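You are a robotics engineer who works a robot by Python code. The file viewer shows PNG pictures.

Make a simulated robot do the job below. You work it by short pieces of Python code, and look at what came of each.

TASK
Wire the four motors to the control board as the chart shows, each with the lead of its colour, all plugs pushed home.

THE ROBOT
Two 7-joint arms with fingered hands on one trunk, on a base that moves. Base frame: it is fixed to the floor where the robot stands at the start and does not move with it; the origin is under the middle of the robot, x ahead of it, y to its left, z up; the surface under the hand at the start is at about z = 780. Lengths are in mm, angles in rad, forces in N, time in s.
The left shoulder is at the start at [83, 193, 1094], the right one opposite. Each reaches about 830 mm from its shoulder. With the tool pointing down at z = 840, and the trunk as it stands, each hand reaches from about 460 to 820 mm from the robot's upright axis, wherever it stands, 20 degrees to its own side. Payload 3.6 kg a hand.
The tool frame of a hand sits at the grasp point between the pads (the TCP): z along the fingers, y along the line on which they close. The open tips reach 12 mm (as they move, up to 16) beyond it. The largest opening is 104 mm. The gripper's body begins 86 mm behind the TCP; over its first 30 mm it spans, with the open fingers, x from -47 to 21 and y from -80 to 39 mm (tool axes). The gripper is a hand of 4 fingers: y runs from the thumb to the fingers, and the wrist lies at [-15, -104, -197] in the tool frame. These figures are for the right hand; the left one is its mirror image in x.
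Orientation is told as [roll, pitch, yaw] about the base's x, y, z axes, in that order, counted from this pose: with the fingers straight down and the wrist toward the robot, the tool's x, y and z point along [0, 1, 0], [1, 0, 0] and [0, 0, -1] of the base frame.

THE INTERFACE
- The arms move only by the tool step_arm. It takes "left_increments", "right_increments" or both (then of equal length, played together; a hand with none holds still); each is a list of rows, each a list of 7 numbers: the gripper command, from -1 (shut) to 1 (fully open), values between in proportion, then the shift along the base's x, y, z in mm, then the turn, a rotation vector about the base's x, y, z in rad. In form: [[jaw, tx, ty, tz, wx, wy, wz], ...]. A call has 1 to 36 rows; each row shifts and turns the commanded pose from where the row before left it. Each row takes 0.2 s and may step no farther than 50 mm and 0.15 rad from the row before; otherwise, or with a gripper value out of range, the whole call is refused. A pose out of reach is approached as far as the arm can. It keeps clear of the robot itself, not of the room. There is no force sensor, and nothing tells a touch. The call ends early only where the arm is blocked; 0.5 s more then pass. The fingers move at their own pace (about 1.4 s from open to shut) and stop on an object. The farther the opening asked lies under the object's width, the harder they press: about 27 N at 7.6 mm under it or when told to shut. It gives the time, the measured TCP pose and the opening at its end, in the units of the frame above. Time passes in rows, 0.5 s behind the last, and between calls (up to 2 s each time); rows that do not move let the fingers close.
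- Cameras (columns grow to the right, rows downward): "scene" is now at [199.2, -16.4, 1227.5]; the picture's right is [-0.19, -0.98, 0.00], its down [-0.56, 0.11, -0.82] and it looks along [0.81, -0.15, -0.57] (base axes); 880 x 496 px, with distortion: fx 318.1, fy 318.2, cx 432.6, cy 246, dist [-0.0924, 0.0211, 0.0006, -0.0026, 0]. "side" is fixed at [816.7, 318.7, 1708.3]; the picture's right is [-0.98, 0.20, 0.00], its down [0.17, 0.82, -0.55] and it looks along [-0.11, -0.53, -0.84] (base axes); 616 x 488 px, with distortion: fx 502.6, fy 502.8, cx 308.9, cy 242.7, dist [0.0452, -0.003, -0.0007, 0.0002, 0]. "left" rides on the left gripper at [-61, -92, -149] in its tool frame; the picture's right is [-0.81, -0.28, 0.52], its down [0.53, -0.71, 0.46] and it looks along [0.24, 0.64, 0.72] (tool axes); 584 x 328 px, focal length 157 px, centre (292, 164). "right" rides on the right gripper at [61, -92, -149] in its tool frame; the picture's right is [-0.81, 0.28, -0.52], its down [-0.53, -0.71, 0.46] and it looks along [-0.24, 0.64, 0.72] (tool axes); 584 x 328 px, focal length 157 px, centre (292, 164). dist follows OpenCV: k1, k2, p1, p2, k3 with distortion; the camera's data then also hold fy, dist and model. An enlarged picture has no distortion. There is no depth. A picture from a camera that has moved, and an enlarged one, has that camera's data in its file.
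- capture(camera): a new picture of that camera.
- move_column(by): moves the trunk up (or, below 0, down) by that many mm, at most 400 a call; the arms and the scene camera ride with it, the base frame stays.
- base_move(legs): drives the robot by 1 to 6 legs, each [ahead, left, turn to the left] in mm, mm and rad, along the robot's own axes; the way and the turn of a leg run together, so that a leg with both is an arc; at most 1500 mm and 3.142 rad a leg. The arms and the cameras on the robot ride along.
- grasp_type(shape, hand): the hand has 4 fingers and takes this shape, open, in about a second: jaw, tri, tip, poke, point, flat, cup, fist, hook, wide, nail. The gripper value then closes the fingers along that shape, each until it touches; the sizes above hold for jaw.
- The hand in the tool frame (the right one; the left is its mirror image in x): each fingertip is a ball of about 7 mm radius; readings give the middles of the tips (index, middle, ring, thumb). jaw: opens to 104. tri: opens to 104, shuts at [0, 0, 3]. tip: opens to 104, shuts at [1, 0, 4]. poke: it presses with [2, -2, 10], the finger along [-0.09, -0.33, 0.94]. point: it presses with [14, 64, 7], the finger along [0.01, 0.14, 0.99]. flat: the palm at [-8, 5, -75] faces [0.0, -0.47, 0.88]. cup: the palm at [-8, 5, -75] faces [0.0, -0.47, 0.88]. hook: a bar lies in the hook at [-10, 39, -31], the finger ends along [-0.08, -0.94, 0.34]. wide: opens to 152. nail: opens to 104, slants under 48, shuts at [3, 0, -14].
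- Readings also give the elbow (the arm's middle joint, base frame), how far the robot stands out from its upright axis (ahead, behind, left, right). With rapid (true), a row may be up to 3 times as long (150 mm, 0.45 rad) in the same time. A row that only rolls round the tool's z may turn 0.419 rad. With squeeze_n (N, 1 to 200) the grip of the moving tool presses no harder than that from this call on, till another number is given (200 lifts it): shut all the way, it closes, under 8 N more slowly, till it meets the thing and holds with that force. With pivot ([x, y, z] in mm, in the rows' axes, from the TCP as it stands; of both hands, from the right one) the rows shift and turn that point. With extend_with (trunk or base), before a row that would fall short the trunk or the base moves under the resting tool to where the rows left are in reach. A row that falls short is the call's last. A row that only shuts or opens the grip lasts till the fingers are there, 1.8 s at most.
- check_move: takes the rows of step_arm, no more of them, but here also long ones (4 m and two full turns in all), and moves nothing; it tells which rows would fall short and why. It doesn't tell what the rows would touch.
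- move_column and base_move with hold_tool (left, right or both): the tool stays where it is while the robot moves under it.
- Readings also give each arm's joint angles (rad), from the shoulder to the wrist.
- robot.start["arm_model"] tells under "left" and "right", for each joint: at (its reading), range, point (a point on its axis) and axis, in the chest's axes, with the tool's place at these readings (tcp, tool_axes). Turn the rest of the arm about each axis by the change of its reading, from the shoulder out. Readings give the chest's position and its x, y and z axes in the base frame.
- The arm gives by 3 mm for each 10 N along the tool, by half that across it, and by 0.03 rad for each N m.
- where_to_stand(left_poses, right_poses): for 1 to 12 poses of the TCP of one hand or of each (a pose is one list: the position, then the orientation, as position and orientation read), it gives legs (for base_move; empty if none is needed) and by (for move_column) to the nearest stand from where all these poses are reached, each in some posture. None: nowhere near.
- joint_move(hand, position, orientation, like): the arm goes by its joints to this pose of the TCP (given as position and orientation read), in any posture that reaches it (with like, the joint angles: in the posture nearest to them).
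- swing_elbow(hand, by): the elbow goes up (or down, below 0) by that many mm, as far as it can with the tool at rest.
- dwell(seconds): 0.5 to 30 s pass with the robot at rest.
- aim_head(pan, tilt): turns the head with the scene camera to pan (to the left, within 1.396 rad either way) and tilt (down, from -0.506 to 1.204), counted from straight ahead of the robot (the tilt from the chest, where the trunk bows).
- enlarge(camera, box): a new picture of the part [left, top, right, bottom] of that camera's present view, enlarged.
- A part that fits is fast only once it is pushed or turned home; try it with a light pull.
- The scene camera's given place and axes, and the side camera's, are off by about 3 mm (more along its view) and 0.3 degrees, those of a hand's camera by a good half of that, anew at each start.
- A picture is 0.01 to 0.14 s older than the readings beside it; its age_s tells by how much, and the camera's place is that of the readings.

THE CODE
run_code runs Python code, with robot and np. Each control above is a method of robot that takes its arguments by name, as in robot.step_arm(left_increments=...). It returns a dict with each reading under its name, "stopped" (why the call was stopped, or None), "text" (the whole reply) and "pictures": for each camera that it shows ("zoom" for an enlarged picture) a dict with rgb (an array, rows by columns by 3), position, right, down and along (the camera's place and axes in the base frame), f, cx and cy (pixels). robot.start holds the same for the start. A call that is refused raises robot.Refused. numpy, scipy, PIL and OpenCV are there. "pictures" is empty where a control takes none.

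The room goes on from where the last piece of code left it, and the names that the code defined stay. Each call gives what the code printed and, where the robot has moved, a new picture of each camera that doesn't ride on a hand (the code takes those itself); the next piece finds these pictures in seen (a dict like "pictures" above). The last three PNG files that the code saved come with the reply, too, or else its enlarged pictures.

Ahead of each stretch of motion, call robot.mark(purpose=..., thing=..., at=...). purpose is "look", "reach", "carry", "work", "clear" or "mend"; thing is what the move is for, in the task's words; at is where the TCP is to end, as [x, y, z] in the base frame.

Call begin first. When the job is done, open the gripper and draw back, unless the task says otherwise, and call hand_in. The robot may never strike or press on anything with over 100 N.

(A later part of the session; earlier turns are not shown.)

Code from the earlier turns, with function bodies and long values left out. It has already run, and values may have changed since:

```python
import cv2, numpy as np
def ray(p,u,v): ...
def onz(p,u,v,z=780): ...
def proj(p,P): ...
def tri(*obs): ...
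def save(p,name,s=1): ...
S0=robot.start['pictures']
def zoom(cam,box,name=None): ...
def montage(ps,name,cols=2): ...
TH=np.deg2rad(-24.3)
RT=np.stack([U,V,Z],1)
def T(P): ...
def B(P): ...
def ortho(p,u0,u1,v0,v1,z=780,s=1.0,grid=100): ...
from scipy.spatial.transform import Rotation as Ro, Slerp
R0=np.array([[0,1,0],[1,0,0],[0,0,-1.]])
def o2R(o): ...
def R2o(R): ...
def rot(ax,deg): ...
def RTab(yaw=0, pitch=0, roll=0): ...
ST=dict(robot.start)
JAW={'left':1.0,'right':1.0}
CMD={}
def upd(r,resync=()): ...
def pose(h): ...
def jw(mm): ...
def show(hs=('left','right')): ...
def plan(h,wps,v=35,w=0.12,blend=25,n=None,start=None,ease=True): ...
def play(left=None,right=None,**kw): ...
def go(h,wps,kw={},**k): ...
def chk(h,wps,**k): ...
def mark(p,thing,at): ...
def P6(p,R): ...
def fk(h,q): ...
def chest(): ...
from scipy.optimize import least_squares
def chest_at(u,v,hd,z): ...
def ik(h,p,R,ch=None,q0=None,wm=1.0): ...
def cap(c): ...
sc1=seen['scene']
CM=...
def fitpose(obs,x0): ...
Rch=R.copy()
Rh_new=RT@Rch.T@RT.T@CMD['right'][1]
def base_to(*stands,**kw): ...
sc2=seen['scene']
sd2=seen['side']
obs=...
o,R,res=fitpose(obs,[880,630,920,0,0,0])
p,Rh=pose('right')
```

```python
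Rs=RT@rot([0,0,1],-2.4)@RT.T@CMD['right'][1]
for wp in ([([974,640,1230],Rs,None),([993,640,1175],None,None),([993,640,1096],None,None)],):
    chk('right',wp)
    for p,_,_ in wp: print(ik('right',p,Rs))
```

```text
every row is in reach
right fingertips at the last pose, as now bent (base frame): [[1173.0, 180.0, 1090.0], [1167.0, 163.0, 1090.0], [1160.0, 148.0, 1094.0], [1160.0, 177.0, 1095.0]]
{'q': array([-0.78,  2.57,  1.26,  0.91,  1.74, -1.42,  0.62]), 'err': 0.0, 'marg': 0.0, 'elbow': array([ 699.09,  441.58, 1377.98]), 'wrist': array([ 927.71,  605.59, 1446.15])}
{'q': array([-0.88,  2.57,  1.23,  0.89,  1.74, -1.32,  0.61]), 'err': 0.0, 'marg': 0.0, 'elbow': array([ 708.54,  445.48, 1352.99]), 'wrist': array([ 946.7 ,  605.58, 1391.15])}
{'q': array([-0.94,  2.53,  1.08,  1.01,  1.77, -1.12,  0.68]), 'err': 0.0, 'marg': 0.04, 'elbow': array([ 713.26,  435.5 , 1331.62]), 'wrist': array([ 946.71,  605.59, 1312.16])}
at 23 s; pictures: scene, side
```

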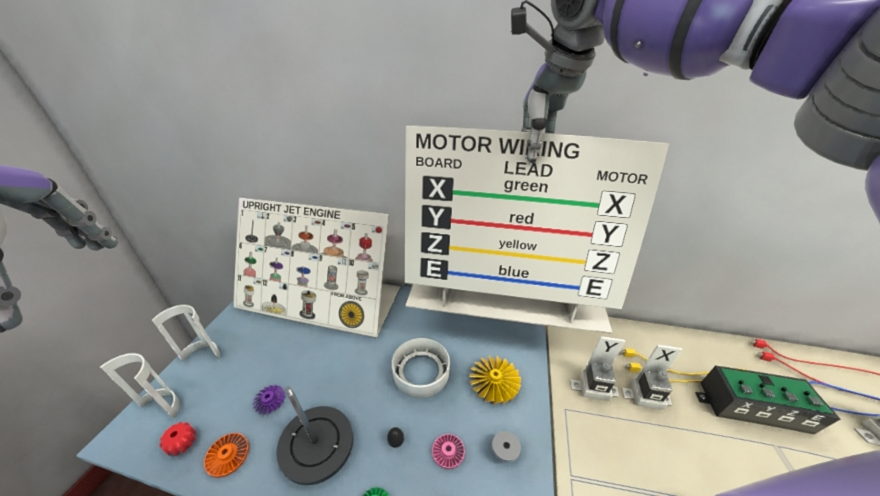

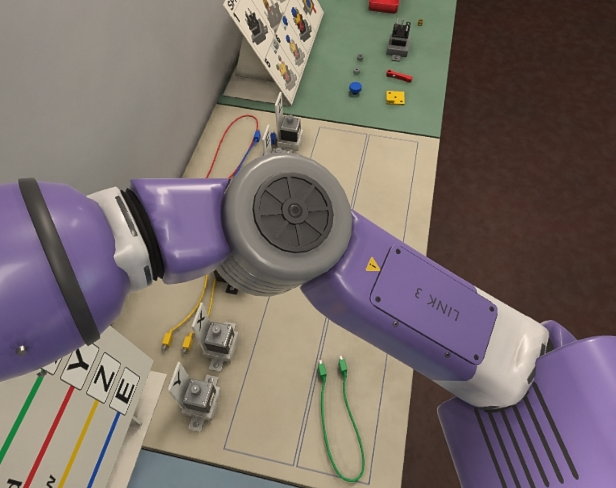

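```python
go('right',[([974,640,1230],Rs,None),([993,640,1175],None,None),([993,640,1108],None,None)],v=20,w=0.06,blend=8)
go('right',[([993,640,1096],None,None),([1003,640,1092],None,None)],v=5,blend=0)
show(['right']);print(ST['right_fingertips'])
za=zoom('scene',[370,170,700,410],'a.png')
```

```text
right T [1003.21  638.06 1097.5 ] rpy [ 4.07 14.78  7.05] w 0.1 err [ 0.21 -1.94  5.5 ] [ 0.19 -0.21 -0.17] elbow [ 717.6   441.74 1319.9 ] q [-1.01  2.55  1.2   0.91  1.7  -1.17  0.63]
base [296.9  634.49] 23.78 chest [ 315.17  643.84 1266.6 ] t 27.3
[[5.1, 3.7, 3.5], [-10.7, 3.7, 2.7], [-28.2, -0.6, 0.1], [-0.3, -8.3, 2.2]]
at 27 s; pictures: scene, side, a.png
```

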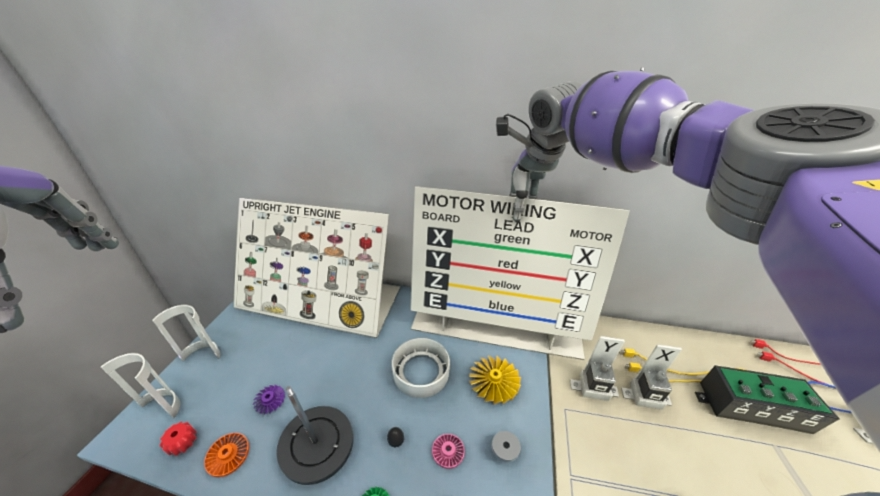

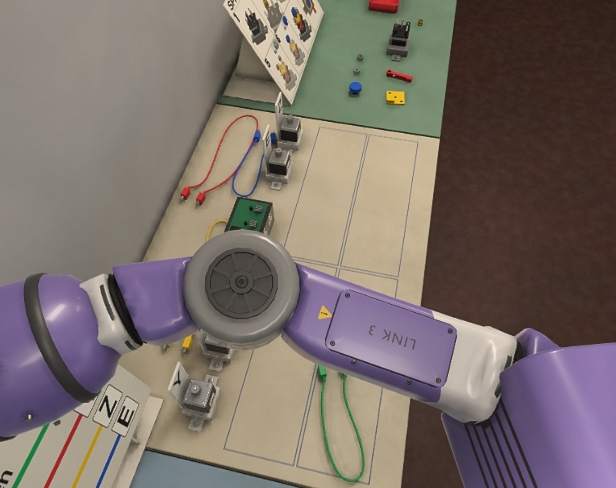

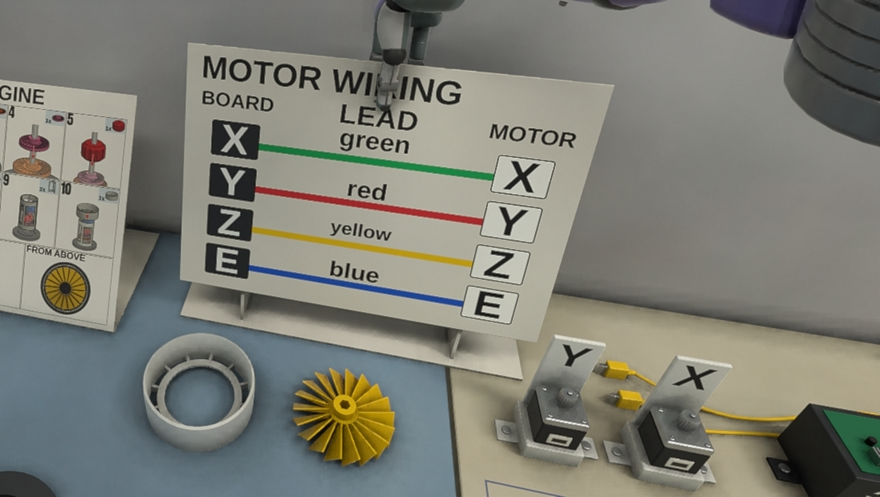

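```python
CH_PARK=(T(pose('right')[0]),pose('right')[1])
mark('clear','chart',[900,620,1155])
chk('right',[([1008,636,1152],None,None),([900,620,1160],None,None)])
play(right=[[jw(42),0,0,0,0,0,0]])
go('right',[([1008,636,1150],None,None),([930,620,1160],None,None)],v=25,blend=8)
show(['right'])
za=zoom('scene',[370,170,700,410],'a.png')
```

```text
every row is in reach
right fingertips at the last pose, as now bent (base frame): [[1080.0, 200.0, 1155.0], [1075.0, 183.0, 1155.0], [1066.0, 168.0, 1158.0], [1067.0, 197.0, 1159.0]]
right T [ 928.6   620.07 1161.7 ] rpy [ 3.84 14.95  7.05] w 42.6 err [-1.4   0.07  1.7 ] [-0.05 -0.06 -0.11] elbow [ 691.72  366.85 1338.4 ] q [-0.9   2.31  1.37  1.39  1.55 -1.38  0.87]
base [296.9  634.49] 23.78 chest [ 315.41  644.06 1268.2 ] t 31.1
at 31 s; pictures: scene, side, a.png
```

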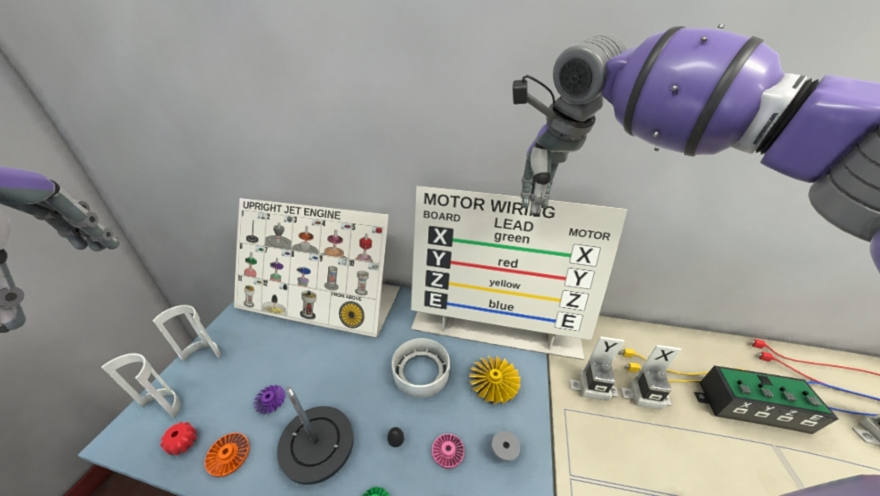

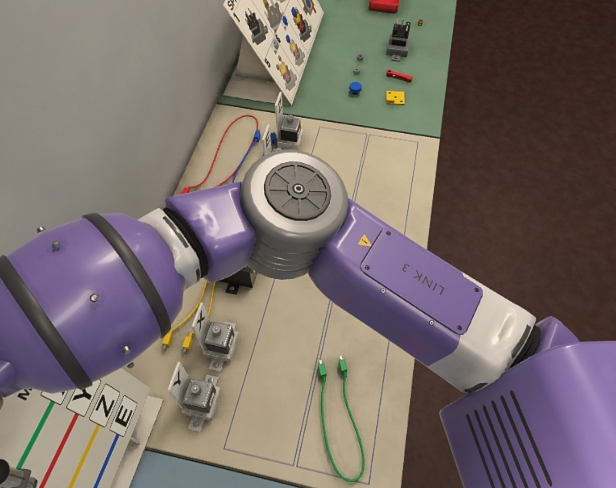

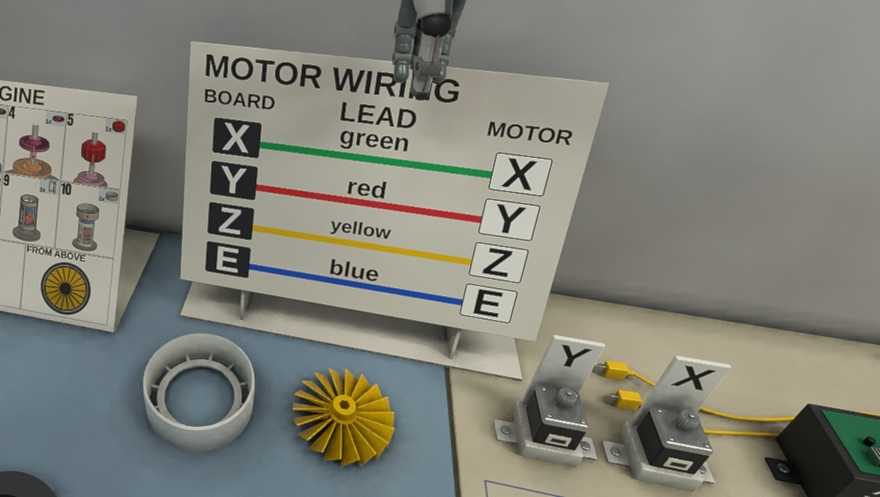

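```python
qn=[0.6,1.0,0.0,1.8,1.0,-1.2,0.5]
for st in[(170,330,0),(210,330,0),(250,330,0),(210,400,0),(210,260,0)]:
    ch=chest_at(*st,1105.5);print(st)
    for p,y in[([624,295,788],22),([660,312,788],22),([815,305,812],90),([815,143,812],90),([815,415,812],90)]:
        s=ik('right',p,RTab(y),ch,qn);print('  ',p,y,s['err'],s['marg'],s['q'],s['elbow'].round())
```

```text
(170, 330, 0)
   [624, 295, 788] 22 0.0 0.29 [ 1.61  0.7  -1.39  2.22  0.57 -1.37  1.11] [476. -41. 969.]
   [660, 312, 788] 22 0.0 0.44 [ 1.66  0.62 -1.4   2.07  0.62 -1.32  1.07] [493. -20. 973.]
   [815, 305, 812] 90 0.0 0.56 [ 1.86  0.16 -1.09  0.63  1.66 -1.35 -1.24] [ 554.  112. 1020.]
   [815, 143, 812] 90 0.0 0.5 [ 1.87  0.4  -1.05  0.55  1.73 -1.51 -1.51] [ 541.   39. 1027.]
   [815, 415, 812] 90 4.9 0.16 [ 1.96 -0.2  -1.17  0.2   1.73 -1.25 -1.32] [ 549.  226. 1050.]
(210, 330, 0)
   [624, 295, 788] 22 0.0 0.16 [ 1.66  0.72 -1.51  2.35  0.52 -1.42  1.25] [517. -47. 979.]
   [660, 312, 788] 22 0.0 0.3 [ 1.68  0.65 -1.48  2.21  0.57 -1.37  1.19] [531. -28. 978.]
   [815, 305, 812] 90 0.0 0.73 [ 1.79  0.35 -1.15  1.05  1.67 -1.28 -1.02] [ 579.   57. 1000.]
   [815, 143, 812] 90 0.0 0.59 [ 1.78  0.62 -1.11  1.    1.81 -1.42 -1.3 ] [ 547.  -23. 1010.]
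   [815, 415, 812] 90 0.0 0.47 [ 1.84  0.06 -1.2   0.83  1.63 -1.21 -0.96] [ 593.  144. 1011.]
(250, 330, 0)
   [624, 295, 788] 22 0.0 0.04 [ 1.55  0.72 -1.47  2.48  0.43 -1.55  1.27] [543. -46. 953.]
   [660, 312, 788] 22 0.0 0.17 [ 1.7   0.66 -1.55  2.34  0.52 -1.45  1.3 ] [570. -30. 981.]
   [815, 305, 812] 90 0.0 0.78 [ 1.75  0.47 -1.17  1.32  1.65 -1.23 -0.87] [603.  21. 991.]
   [815, 143, 812] 90 0.0 0.65 [ 1.71  0.76 -1.11  1.28  1.83 -1.35 -1.18] [ 558.  -60. 1004.]
   [815, 415, 812] 90 0.0 0.59 [ 1.79  0.19 -1.24  1.15  1.57 -1.17 -0.76] [627. 105. 996.]
(210, 400, 0)
   [624, 295, 788] 22 0.0 0.09 [ 1.41  0.97 -1.22  2.42  0.56 -1.32  1.01] [446. -34. 967.]
   [660, 312, 788] 22 0.0 0.23 [ 1.44  0.86 -1.2   2.29  0.59 -1.32  0.95] [469. -11. 958.]
   [815, 305, 812] 90 0.0 0.68 [ 1.78  0.48 -1.13  1.07  1.73 -1.33 -1.12] [ 565.   85. 1002.]
   [815, 143, 812] 90 0.0 0.5 [ 1.8   0.67 -1.11  0.85  1.86 -1.5  -1.48] [ 541.   33. 1019.]
   [815, 415, 812] 90 0.0 0.65 [ 1.8   0.25 -1.16  1.    1.65 -1.25 -0.98] [ 586.  155. 1002.]
(210, 260, 0)
   [624, 295, 788] 22 0.0 0.28 [ 1.79  0.46 -1.64  2.23  0.54 -1.48  1.41] [564. -46. 991.]
   [660, 312, 788] 22 0.0 0.43 [ 1.79  0.41 -1.59  2.08  0.58 -1.42  1.33] [570. -30. 989.]
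   [815, 305, 812] 90 0.0 0.58 [ 1.82  0.18 -1.18  0.94  1.63 -1.23 -0.96] [ 590.   39. 1004.]
   [815, 143, 812] 90 0.0 0.66 [ 1.77  0.52 -1.12  1.07  1.75 -1.35 -1.16] [ 560.  -66. 1003.]
   [815, 415, 812] 90 0.0 0.19 [ 1.91 -0.21 -1.22  0.47  1.66 -1.17 -1.05] [ 585.  159. 1033.]
at 31 s; pictures: none, as the robot has not moved
```

```python
mark('reach','green lead',[624,295,800])
r=base_to((220,300,0));show()
r=upd(robot.move_column(by=-165),('left','right'));show()
r=upd(robot.grasp_type(shape='tri',hand='right'));JAW['right']=1.0;print(ST['right_fingertips'],ST['right_grip_width'])
r=robot.aim_head(pan=-0.1,tilt=0.8);upd(r);print(ST['head pan, tilt'])
save(cap('right'),'a.png',2)
```

```text
left T [ 635.02  596.68 1219.7 ] rpy [ 0.    0.   -0.17] w 103.8 err [0. 0. 0.] [0. 0. 0.] elbow [ 358.75  785.96 1258.8 ] q [ 1.65  1.31 -0.73  2.15  1.39 -1.66  0.74]
right T [ 790.17   28.27 1161.1 ] rpy [  3.9   15.01 -16.78] w 42.6 err [0. 0. 0.] [0. 0. 0.] elbow [ 471.12 -111.73 1338.  ] q [-0.9   2.31  1.37  1.39  1.55 -1.38  0.87]
base [215.35 293.86] -0.39 chest [ 236.3   297.28 1268.6 ] t 34.6
left T [ 634.86  596.06 1056.2 ] rpy [-0.17 -0.23 -0.17] w 103.8 err [0. 0. 0.] [0. 0. 0.] elbow [ 394.47  784.86 1065.7 ] q [ 1.6   1.29 -0.28  2.26  1.44 -1.82  0.77]
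right T [789.47  26.42 996.7 ] rpy [  3.84  14.73 -16.84] w 42.6 err [0. 0. 0.] [0. 0. 0.] elbow [ 473.71 -114.07 1231.3 ] q [-0.23  2.3   0.85  1.6   1.78 -1.17  0.95]
base [215.2  293.46] -0.39 chest [ 281.82  295.12 1101.1 ] t 37.2
[[8.1, 56.6, 3.3], [-9.4, 58.5, 5.4], [-25.1, -7.0, -50.4], [-0.5, -59.2, 2.1]] 97.7
[-0.098, 0.798]
at 39 s; pictures: scene, side, a.png
```

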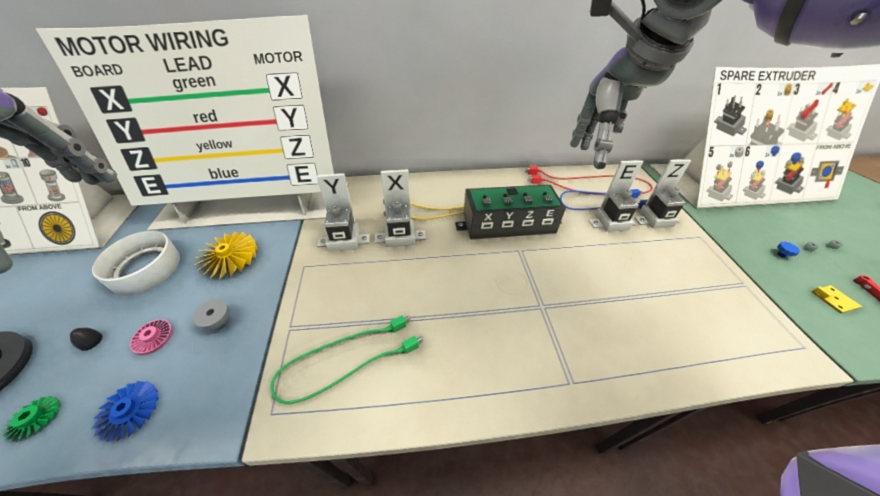

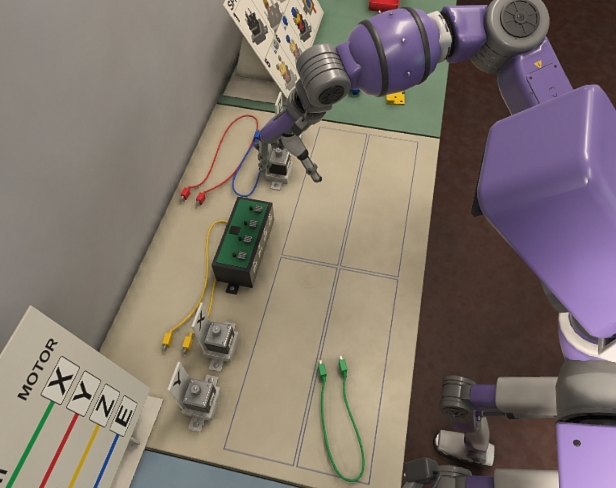

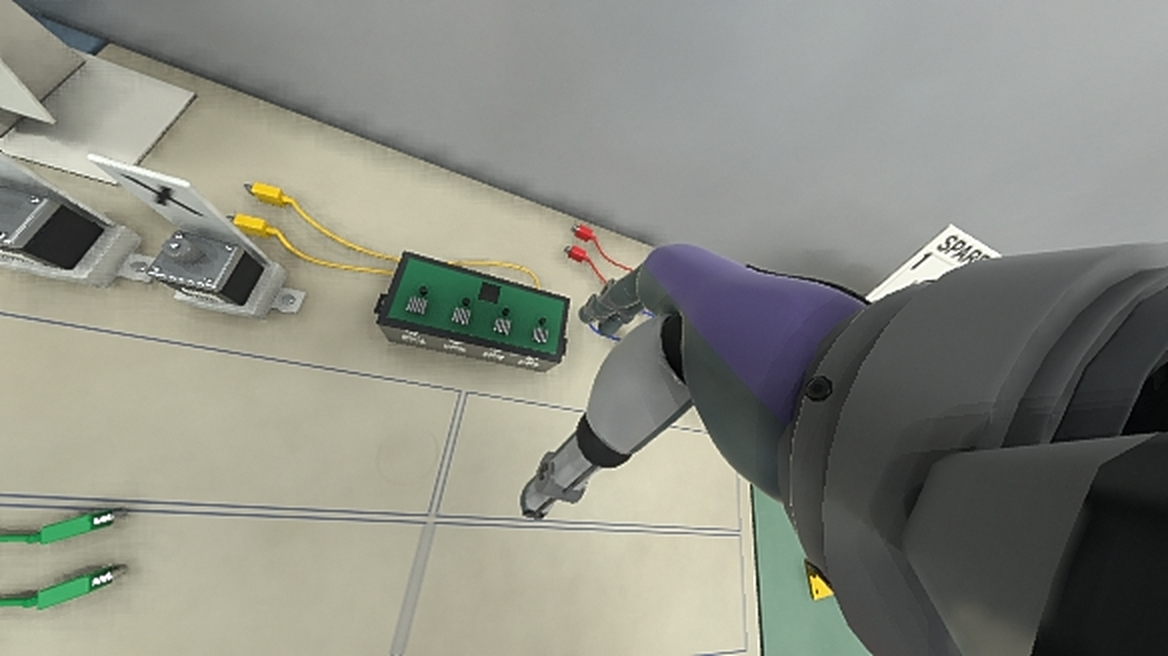

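```python
def zat(cam,P,k=6,name=None):
    p=cap(cam);u,v=proj(p,B(P))[0];h,w=p['rgb'].shape[:2]
    W,H=w/k,h/k;l=np.clip(u-W/2,0,w-W);t=np.clip(v-H/2,0,h-H)
    return zoom(cam,[int(round(l)),int(round(t)),int(round(l+W)),int(round(t+H))],name)
def crop(p,P,size=200,s=3):
    """sub-picture round table point P, scaled, with its own camera data"""
    u,v=proj(p,B(P))[0];sx,sy=(size,size) if np.isscalar(size) else size;l=int(round(u-sx/2));t=int(round(v-sy/2))
    M=np.array([[s,0,-l*s+(s-1)/2],[0,s,-t*s+(s-1)/2]],float)
    q=dict(p);q['rgb']=cv2.warpAffine(p['rgb'],M,(int(sx*s),int(sy*s)),flags=cv2.INTER_CUBIC)
    q['f']=p['f']*s;q['fy']=p.get('fy',p['f'])*s;q['cx']=p['cx']*s+M[0,2];q['cy']=p['cy']*s+M[1,2];return q
a1=zat('scene',[836,83,812]);a2=zat('scene',[836,360,812]);a3=zat('scene',[836,-200,812]);a4=zat('scene',[642,303,790])
montage([a1,a2,a3,a4],'a.png')
print({k:v for k,v in a1.items() if k!='rgb'})
```

```text
{'position': array([ 491.1,   93.8, 1208. ]), 'right': array([-0.5 , -0.87,  0.  ]), 'down': array([-0.62,  0.36, -0.7 ]), 'along': array([ 0.6 , -0.35, -0.72]), 'f': 1851.9, 'cx': -71.9, 'cy': 384.0, 'age_s': 0.045}
at 39 s; pictures: a.png
```

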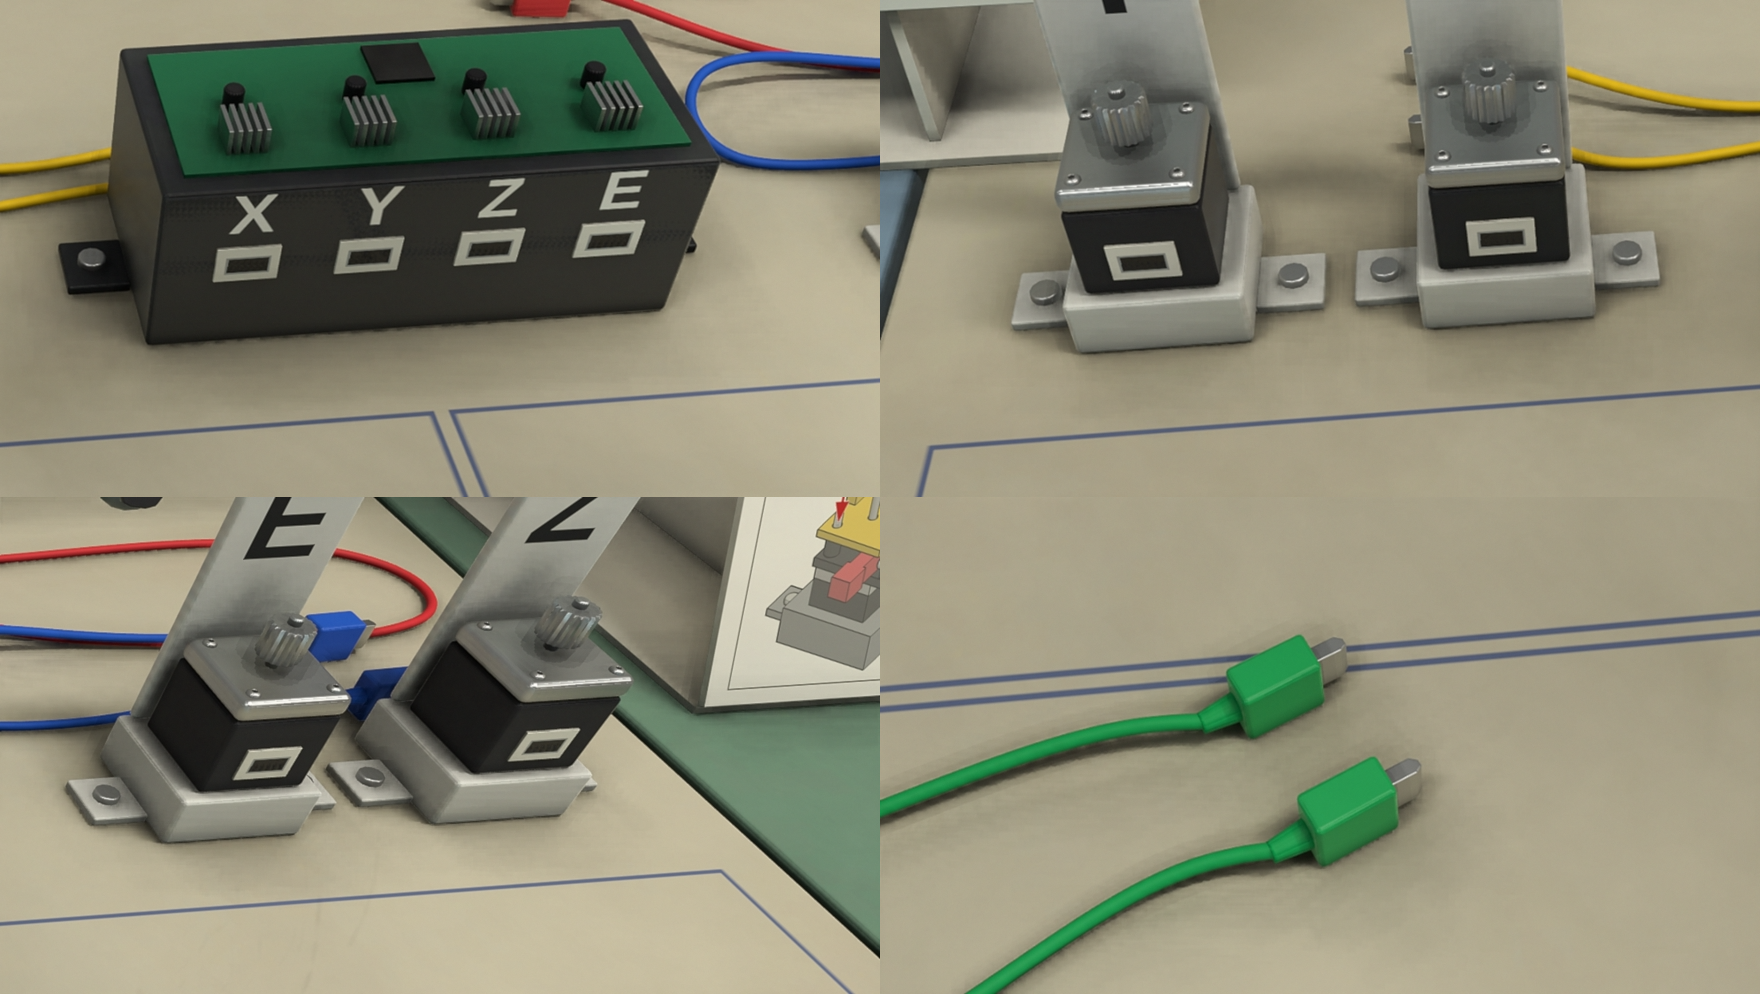

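```python
s4=zat('side',[642,303,790])
c1=crop(a4,[642,303,789],280,3);c2=crop(s4,[642,303,789],280,3)
montage([c1,c2],'a.png')
```

```text
at 39 s; pictures: a.png
```

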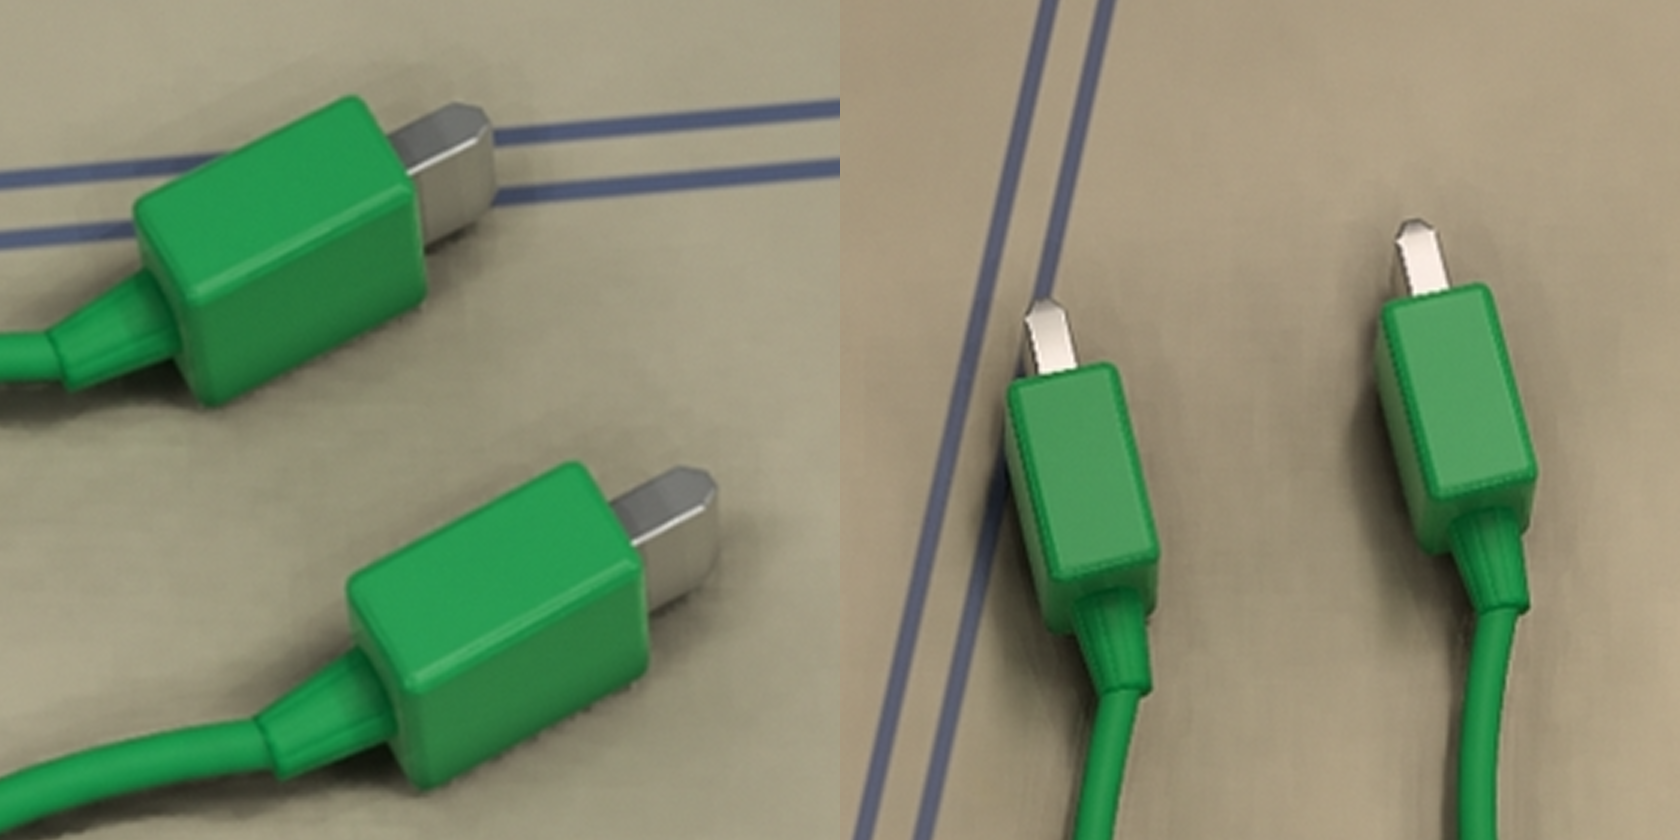

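```python
sg=[(1,1,1),(1,-1,1),(-1,-1,1),(-1,1,1),(-1,-1,-1),(1,-1,-1)];ss=[(1,1,1),(1,-1,1),(-1,-1,1),(-1,1,1),(-1,1,-1),(-1,-1,-1)]
D=[([(356,92),(417,181),(193,308),(129,207),(210,411),(430,297)],[(1008,380),(1114,360),(1162,563),(1055,585),(1048,636),(1157,614)]),
   ([(578,457),(643,565),(410,697),(343,582),(422,795),(652,667)],[(1383,299),(1491,280),(1539,481),(1430,503),(1424,557),(1534,537)])]
def f(x):
    out=[]
    for k,(a,b) in enumerate(D):
        c=np.r_[x[3+3*k:5+3*k],780+x[2]/2];R=rot([0,0,1],x[5+3*k])
        out+=list((proj(c1,B(c+(np.array(sg)*x[:3]/2)@R.T))-a).ravel())
        out+=list((proj(c2,B(c+(np.array(ss)*x[:3]/2)@R.T)+B([x[9],x[10],0]))+[840,0]-b).ravel())
    return out
s=least_squares(f,[25,12,18,660,312,-68,624,295,-68,0,0]);print(s.x,np.std(s.fun))
def onu(p,x,y,u):
    o,r=ray(p,x,y);o=T(o);r=T(r);return o+r*(u-o[0])/r[0]
print('board bottom',T(onz(a1,150,345)),T(onz(a1,663,309)))
print('motor base bottom',T(onz(a2,1077-880,353)),T(onz(a2,1255-880,340)),T(onz(a2,1424-880,329)),T(onz(a2,1594-880,317)))
print('EZ base bottom',T(onz(a3,167,842-497)),T(onz(a3,295,834-497)),T(onz(a3,438,824-497)),T(onz(a3,560,815-497)))
for n,p,q in[('bX',a1,(248,263)),('bY',a1,(369,255)),('bZ',a1,(489,247)),('bE',a1,(609,239)),('mY',a2,(1143-880,262)),('mX',a2,(1501-880,237)),('mE',a3,(268,764-497)),('mZ',a3,(545,746-497))]: print(n,onu(p,*q,838))
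print('frame',[onu(a2,x-880,y,838) for x,y in[(1465,222),(1535,217),(1536,252),(1468,257)]],[onu(a2,x-880,y,838) for x,y in[(1478,232),(1524,229),(1525,244),(1479,247)]])
print('tongue tip',T(onz(c2,1415-840,220,793)),T(onz(c1,705,470,793)),'relief end',T(onz(c1,266,750,789)))
```

```text
[ 21.3   11.17  17.16 659.42 314.12 -64.47 623.56 297.51 -64.98  -1.3    0.87] 2.917914040956829
board bottom [834.4  171.38 780.  ] [834.19  -3.22 780.  ]
motor base bottom [830.74 441.23 780.  ] [830.87 385.99 780.  ] [830.4  332.85 780.  ] [830.34 278.75 780.  ]
EZ base bottom [ 830.19 -111.2   780.  ] [ 829.58 -162.06  780.  ] [ 829.47 -219.85  780.  ] [ 829.62 -269.91  780.  ]
bX [838.   141.56 810.36]
bY [838.   101.95 810.26]
bZ [838.    62.3  810.18]
bE [838.    22.27 810.1 ]
mY [838.   415.28 810.17]
mX [838.   305.94 810.42]
mE [ 838.   -142.02  809.5 ]
mZ [ 838.   -251.95  809.04]
frame [array([838.  , 316.41, 817.69]), array([838.  , 294.95, 817.8 ]), array([838.  , 295.55, 803.02]), array([838.  , 316.79, 802.88])] [array([838.  , 312.81, 813.17]), array([838.  , 298.64, 813.12]), array([838.  , 298.75, 806.76]), array([838.  , 313.04, 806.82])]
tongue tip [630.24 279.69 793.  ] [633.17 280.27 793.  ] relief end [614.8  316.38 789.  ]
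at 39 s; pictures: none, as the robot has not moved
```

```python
SOCK=dict(bX=143.,bY=103.3,bZ=63.6,bE=23.7,mY=415.2,mX=305.6,mE=-139.5,mZ=-249.)
def dirv(a): return np.array([np.cos(np.deg2rad(a)),np.sin(np.deg2rad(a)),0])
g2=np.array([623.56,297.51,788.5]);ya=25.0
mark('reach','green lead',g2+[0,0,10])
r=upd(robot.grasp_type(shape='tip',hand='right'));JAW['right']=1.0;print(ST['right_fingertips'],ST['right_grip_width'])
hov=g2-11.5*dirv(ya);hov[2]=822
wp=[([hov[0]+15,hov[1]-25,880],RTab(ya),jw(40)),(hov,RTab(ya),jw(40))]
chk('right',wp)
go('right',wp,v=35);show(['right']);print(ST['right_fingertips'])
def views(P,cams=('scene','side','right'),size=(330,330),s=2,name='a.png'):
    out=[]
    for c in cams:
        z=zat(c,P,6 if c in('scene','side') else 5);out.append(crop(z,P,size,s))
    if name: montage(out,name,len(out))
    return out
vs=views(g2+[0,0,15])
```

```text
[[-0.4, 54.5, 3.5], [-9.4, -3.2, -43.4], [-24.8, -6.7, -55.8], [0.4, -59.6, 1.1]] 95.3
every row is in reach
right fingertips at the last pose, as now bent (base frame): [[734.0, 16.0, 816.0], [676.0, 6.0, 864.0], [673.0, -10.0, 875.0], [620.0, 14.0, 819.0]]
right T [612.49 293.01 818.9 ] rpy [ 0.11  0.23 24.99] w 38.1 err [-0.65  0.36 -3.1 ] [ 0.01  0.26 -0.01] elbow [ 575.48  -43.98 1072.5 ] q [-1.02  2.56  1.31  2.4   0.69 -1.33  1.54]
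base [215.2  293.46] -0.39 chest [ 282.38  295.59 1100.7 ] t 43.6
[[0.4, 26.6, 4.2], [-8.9, -3.7, -47.9], [-24.8, -6.7, -55.8], [0.2, -26.8, 3.1]]
at 44 s; pictures: scene, side, a.png
```

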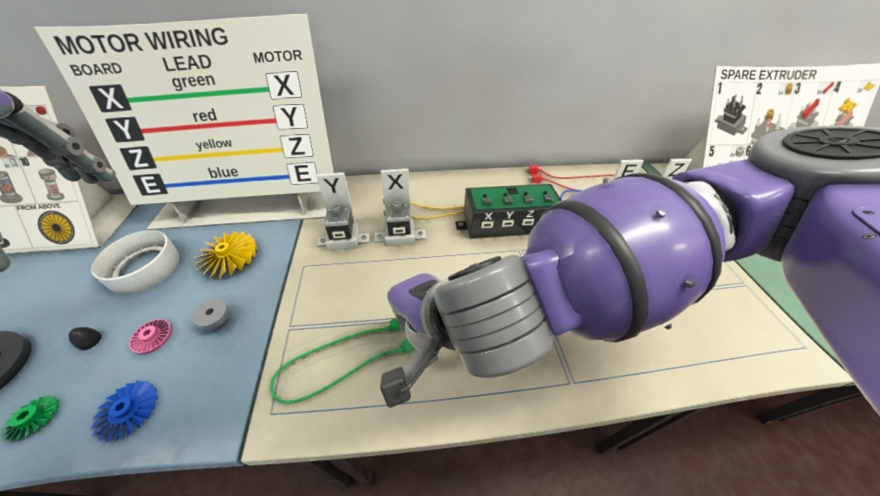

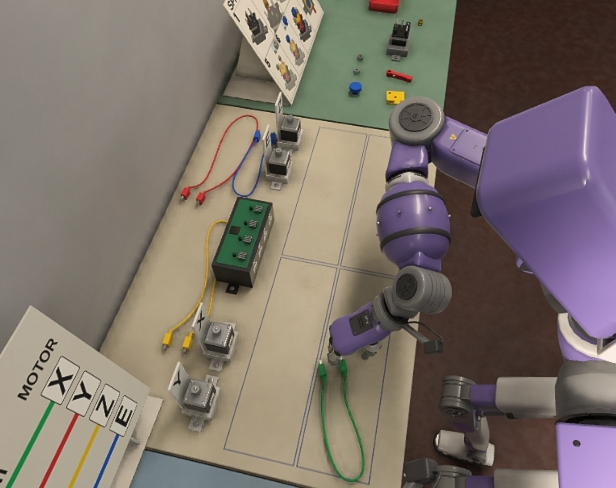

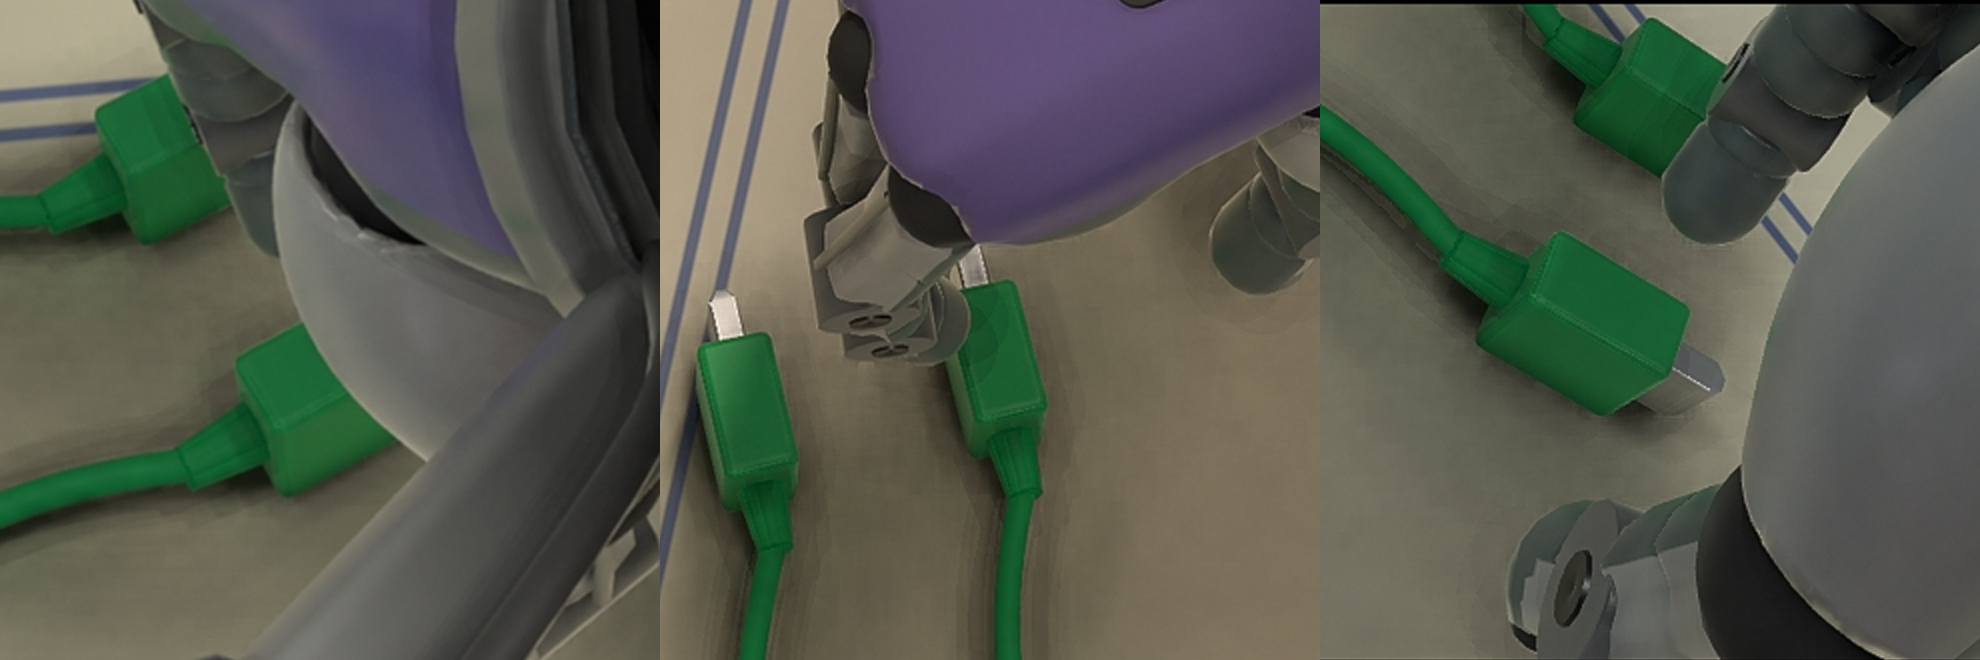

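```python
PL,PW,PT=21.6,17.2,11.2; TL_,TW,TT=9.0,12.0,4.5
def box(c,d):
    import itertools
    V_=np.array(list(itertools.product([-1,1],repeat=3)))*np.array(d)/2+c
    return [(V_[i],V_[j]) for i in range(8) for j in range(i+1,8) if bin(i^j).count('1')==1]
PLUG=box([0,0,0],[PL,PW,PT])+box([PL/2+TL_/2,0,0],[TL_,TW,TT])+[(np.array([-PL/2,0,0]),np.array([-PL/2-10,0,0]))]
def Rplug(yaw,pitch=0,roll=0): return rot([0,0,1],yaw)@rot([0,1,0],pitch)@rot([1,0,0],roll)
def tips(h):
    p,R=pose(h);return T(p+np.array(ST[h+'_fingertips'])@R.T)
def over(p,plugs=(),balls=(),socks=()):
    im=p['rgb'].copy()
    def ln(a,b,col):
        q=proj(p,B([a,b]));cv2.line(im,tuple((q[0]*16).astype(int).tolist()),tuple((q[1]*16).astype(int).tolist()),col,1,cv2.LINE_AA,4)
    for c,R in plugs:
        for a,b in PLUG: ln(c+R@a,c+R@b,(255,0,255))
    for c in socks:
        for w,h in((21.3,14.8),(14,6.3)):
            for a,b in box(np.array(c,float),[0,w,h]): ln(a,b,(255,0,0))
    for c in balls:
        o=T(p['position']);d=c-o;d/=np.linalg.norm(d);e1=np.cross(d,[0.1,0.2,1]);e1/=np.linalg.norm(e1);e2=np.cross(d,e1)
        pts=[c+7*(e1*np.cos(a)+e2*np.sin(a)) for a in np.linspace(0,2*np.pi,25)]
        for a,b in zip(pts,pts[1:]): ln(a,b,(0,255,255))
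    return im
g1=np.array([659.42,314.12,788.5])
montage([over(v,[(g2,Rplug(-65,0,90)),(g1,Rplug(-64.5,0,90))],tips('right')[[0,3]]) for v in vs],'a.png',3)
chk('right',[([hov[0]-15,hov[1]-7,800],None,None),([hov[0],hov[1],790],None,None),([hov[0],hov[1],830],None,None),([790,305,815],RTab(90),None),([825,305,815],RTab(90),None)]);
chk('right',[([655,312,830],None,None),([790,143,815],RTab(90),None),([825,143,815],RTab(90),None)]);
print(ik('right',[822,305,815],RTab(90)),ik('right',[822,143,815],RTab(90)))
```

```text
right hand would fall short: row 3, 4 (row 3: joint 1, 2 at its end (1 is at the shoulder); short by 5.0 mm and 0.035 rad; another posture of the arm reaches the last pose; with extend_with the robot looks for a place from which the rows are in reach)
right fingertips at the last pose, as now bent (base frame): [[889.0, -38.0, 809.0], [885.0, -68.0, 860.0], [898.0, -78.0, 868.0], [867.0, -87.0, 810.0]]
every row is in reach
right fingertips at the last pose, as now bent (base frame): [[822.0, -185.0, 809.0], [819.0, -215.0, 860.0], [832.0, -225.0, 868.0], [800.0, -235.0, 810.0]]
{'q': array([-1.15,  2.57,  1.55,  1.44,  1.93, -0.81, -0.89]), 'err': 50.9, 'marg': 0.0, 'elbow': array([ 572.19,  -43.17, 1044.6 ]), 'wrist': array([ 779.16,  155.45, 1005.47])} {'q': array([-1.  ,  2.53,  1.3 ,  1.06,  2.35, -1.12, -1.37]), 'err': 0.0, 'marg': 0.03, 'elbow': array([ 570.41,  -52.73, 1078.5 ]), 'wrist': array([ 837.07,   38.47, 1012.26])}
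at 44 s; pictures: scene, side, a.png
```

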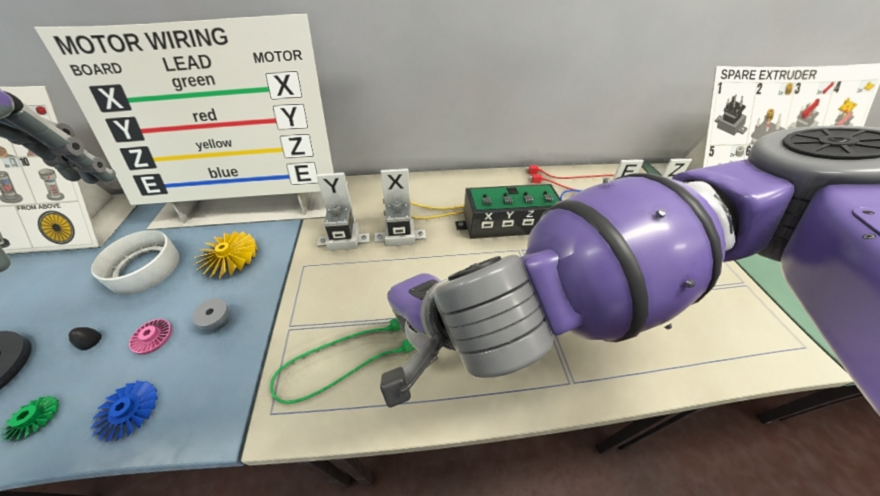

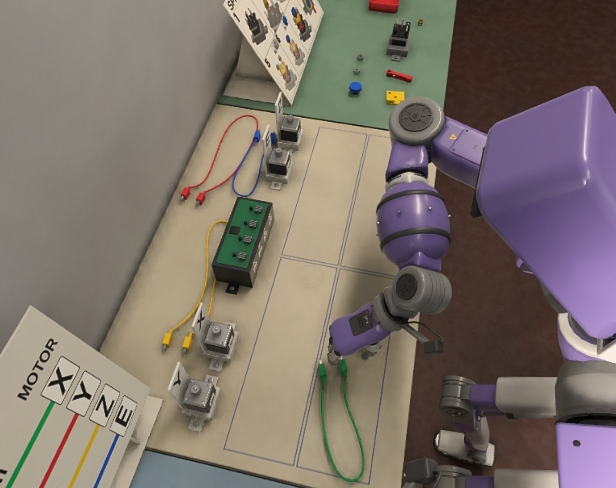

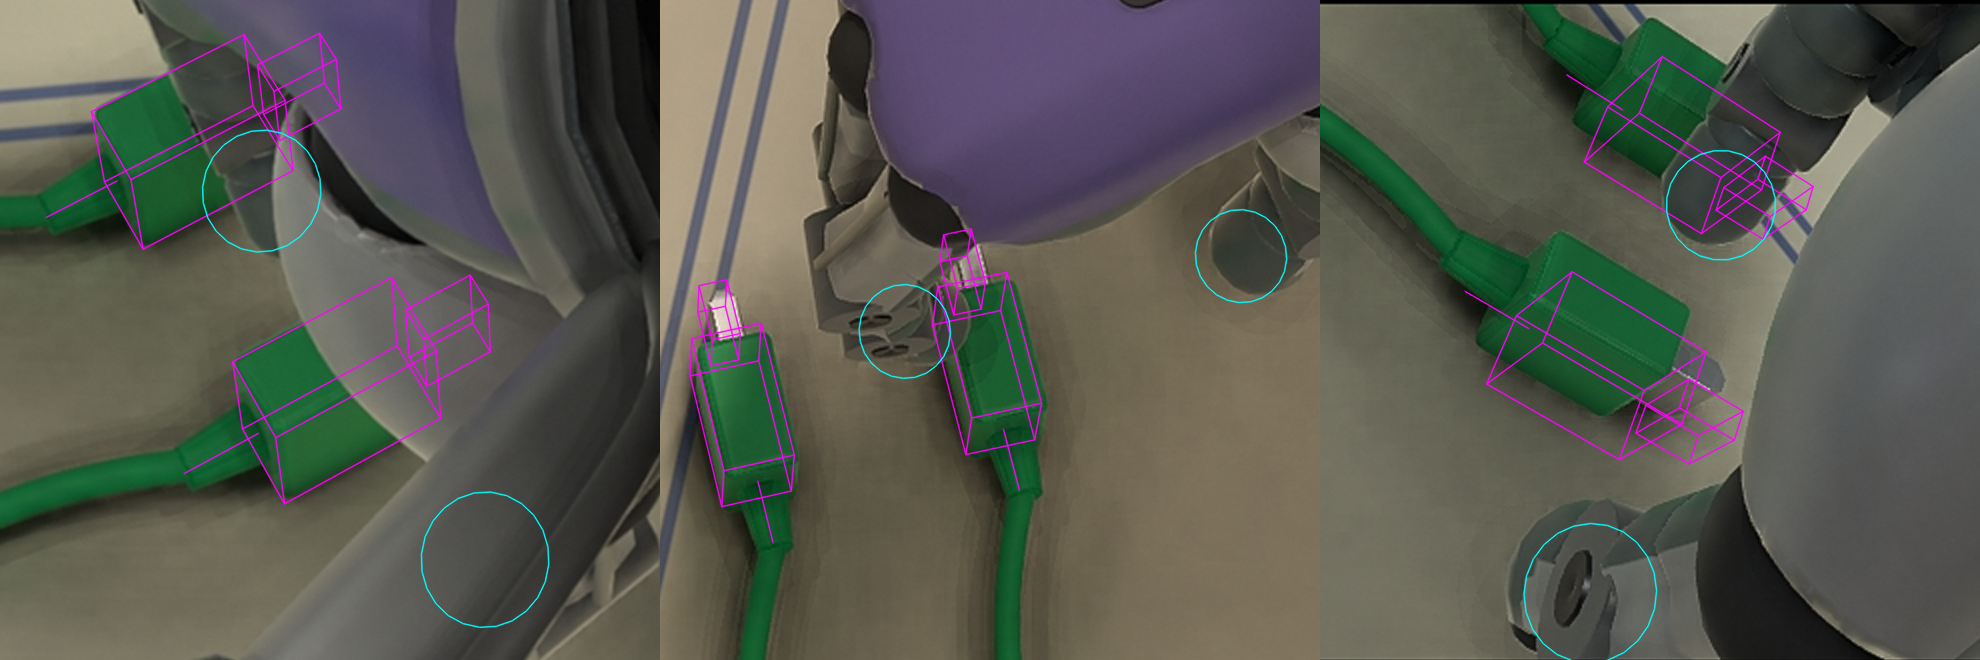

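```python
def jac(p,P):
    P=np.array(P,float);return np.stack([(proj(p,B(P+e))[0]-proj(p,B(P))[0]) for e in np.eye(3)],1)
def solve_shift(items):
    A=np.vstack([jac(p,P) for p,P,d in items]);b=np.concatenate([d for p,P,d in items]).astype(float)
    m=~np.isnan(b);x=np.linalg.lstsq(A[m],b[m],rcond=None)[0];return x,(A@x-b)
tp=tips('right')
print(solve_shift([(vs[0],tp[0],[30,np.nan]),(vs[1],tp[0],[11,-13]),(vs[2],tp[0],[14,25])]))
y=dirv(25)
def at(p,z): return np.array([p[0],p[1],z])
a=g2-11*y
chk('right',[(at(a,798),None,None)]);chk('right',[(at(a-16*y,806),None,None)]);chk('right',[(at(g1-11*y,798),None,None)]);chk('right',[(at(g1-11*y,870),None,None)]);
```

```text
(array([-0.93, -3.3 , -0.27]), array([-1.65,   nan, -1.  , -5.46, -3.42, -0.32]))
every row is in reach
right fingertips at the last pose, as now bent (base frame): [[706.0, 15.0, 792.0], [678.0, 5.0, 843.0], [674.0, -11.0, 851.0], [653.0, 14.0, 793.0]]
every row is in reach
right fingertips at the last pose, as now bent (base frame): [[690.0, 15.0, 800.0], [662.0, 5.0, 851.0], [658.0, -11.0, 859.0], [637.0, 14.0, 801.0]]
right hand would fall short: row 1 (row 1: joint 1, 2 at its end (1 is at the shoulder); short by 24.0 mm and 0.0 rad; another posture of the arm reaches the last pose; with extend_with the robot looks for a place from which the rows are in reach)
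right fingertips at the last pose, as now bent (base frame): [[746.0, 15.0, 792.0], [717.0, 6.0, 843.0], [714.0, -10.0, 851.0], [692.0, 15.0, 793.0]]
right hand would fall short: row 1 (row 1: joint 1, 2 at its end (1 is at the shoulder); short by 22.0 mm and 0.0 rad; another posture of the arm reaches the last pose; with extend_with the robot looks for a place from which the rows are in reach)
right fingertips at the last pose, as now bent (base frame): [[746.0, 15.0, 864.0], [717.0, 6.0, 915.0], [714.0, -10.0, 923.0], [692.0, 15.0, 865.0]]
at 44 s; pictures: scene, side
```

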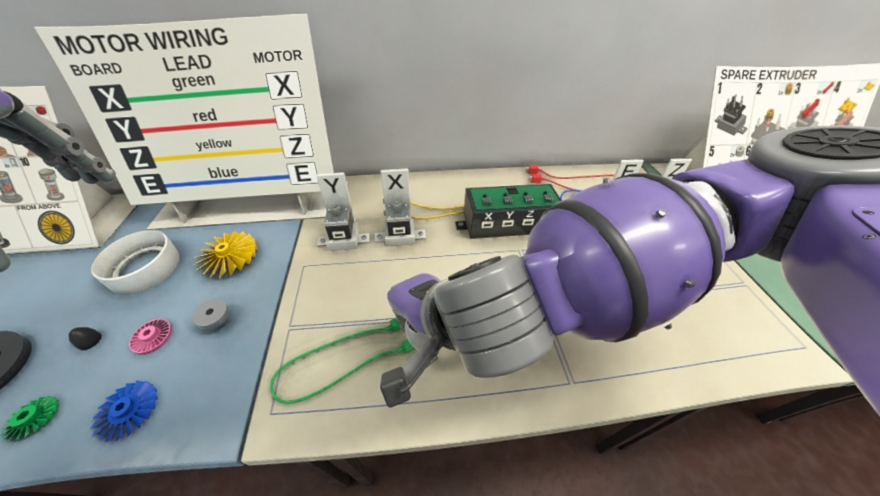

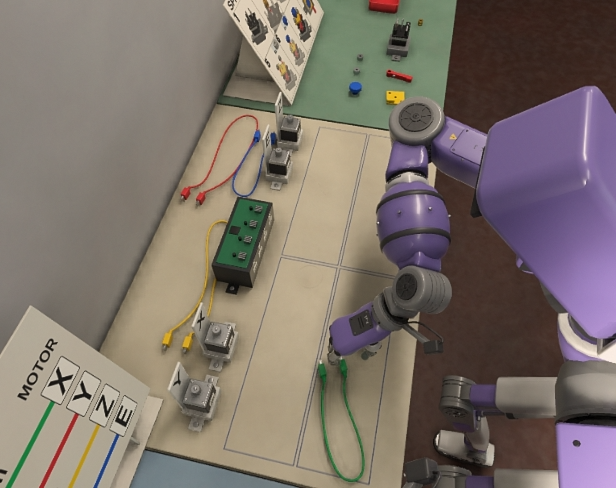

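```python
OFF={'right':np.array([-0.9,-3.3,-0.3]),'left':np.zeros(3)}
def tcp(h): return T(pose(h)[0])+OFF[h]
def sync(h): CMD[h]=(B(tcp(h)),pose(h)[1])
sync('right')
a=g2-10.5*y
mark('work','green lead',at(a-17*y,806))
go('right',[(at(a,798.5),RTab(25),None)],v=12)
print(tcp('right'))
go('right',[(at(a-4*y,798.5),None,None),(at(a-18*y,806),None,None)],v=3,blend=0)
print(tcp('right'))
vs=views(g2-10*y)
```

```text
[614.99 291.9  801.1 ]
[600.3  286.04 806.6 ]
at 47 s; pictures: scene, side, a.png
```

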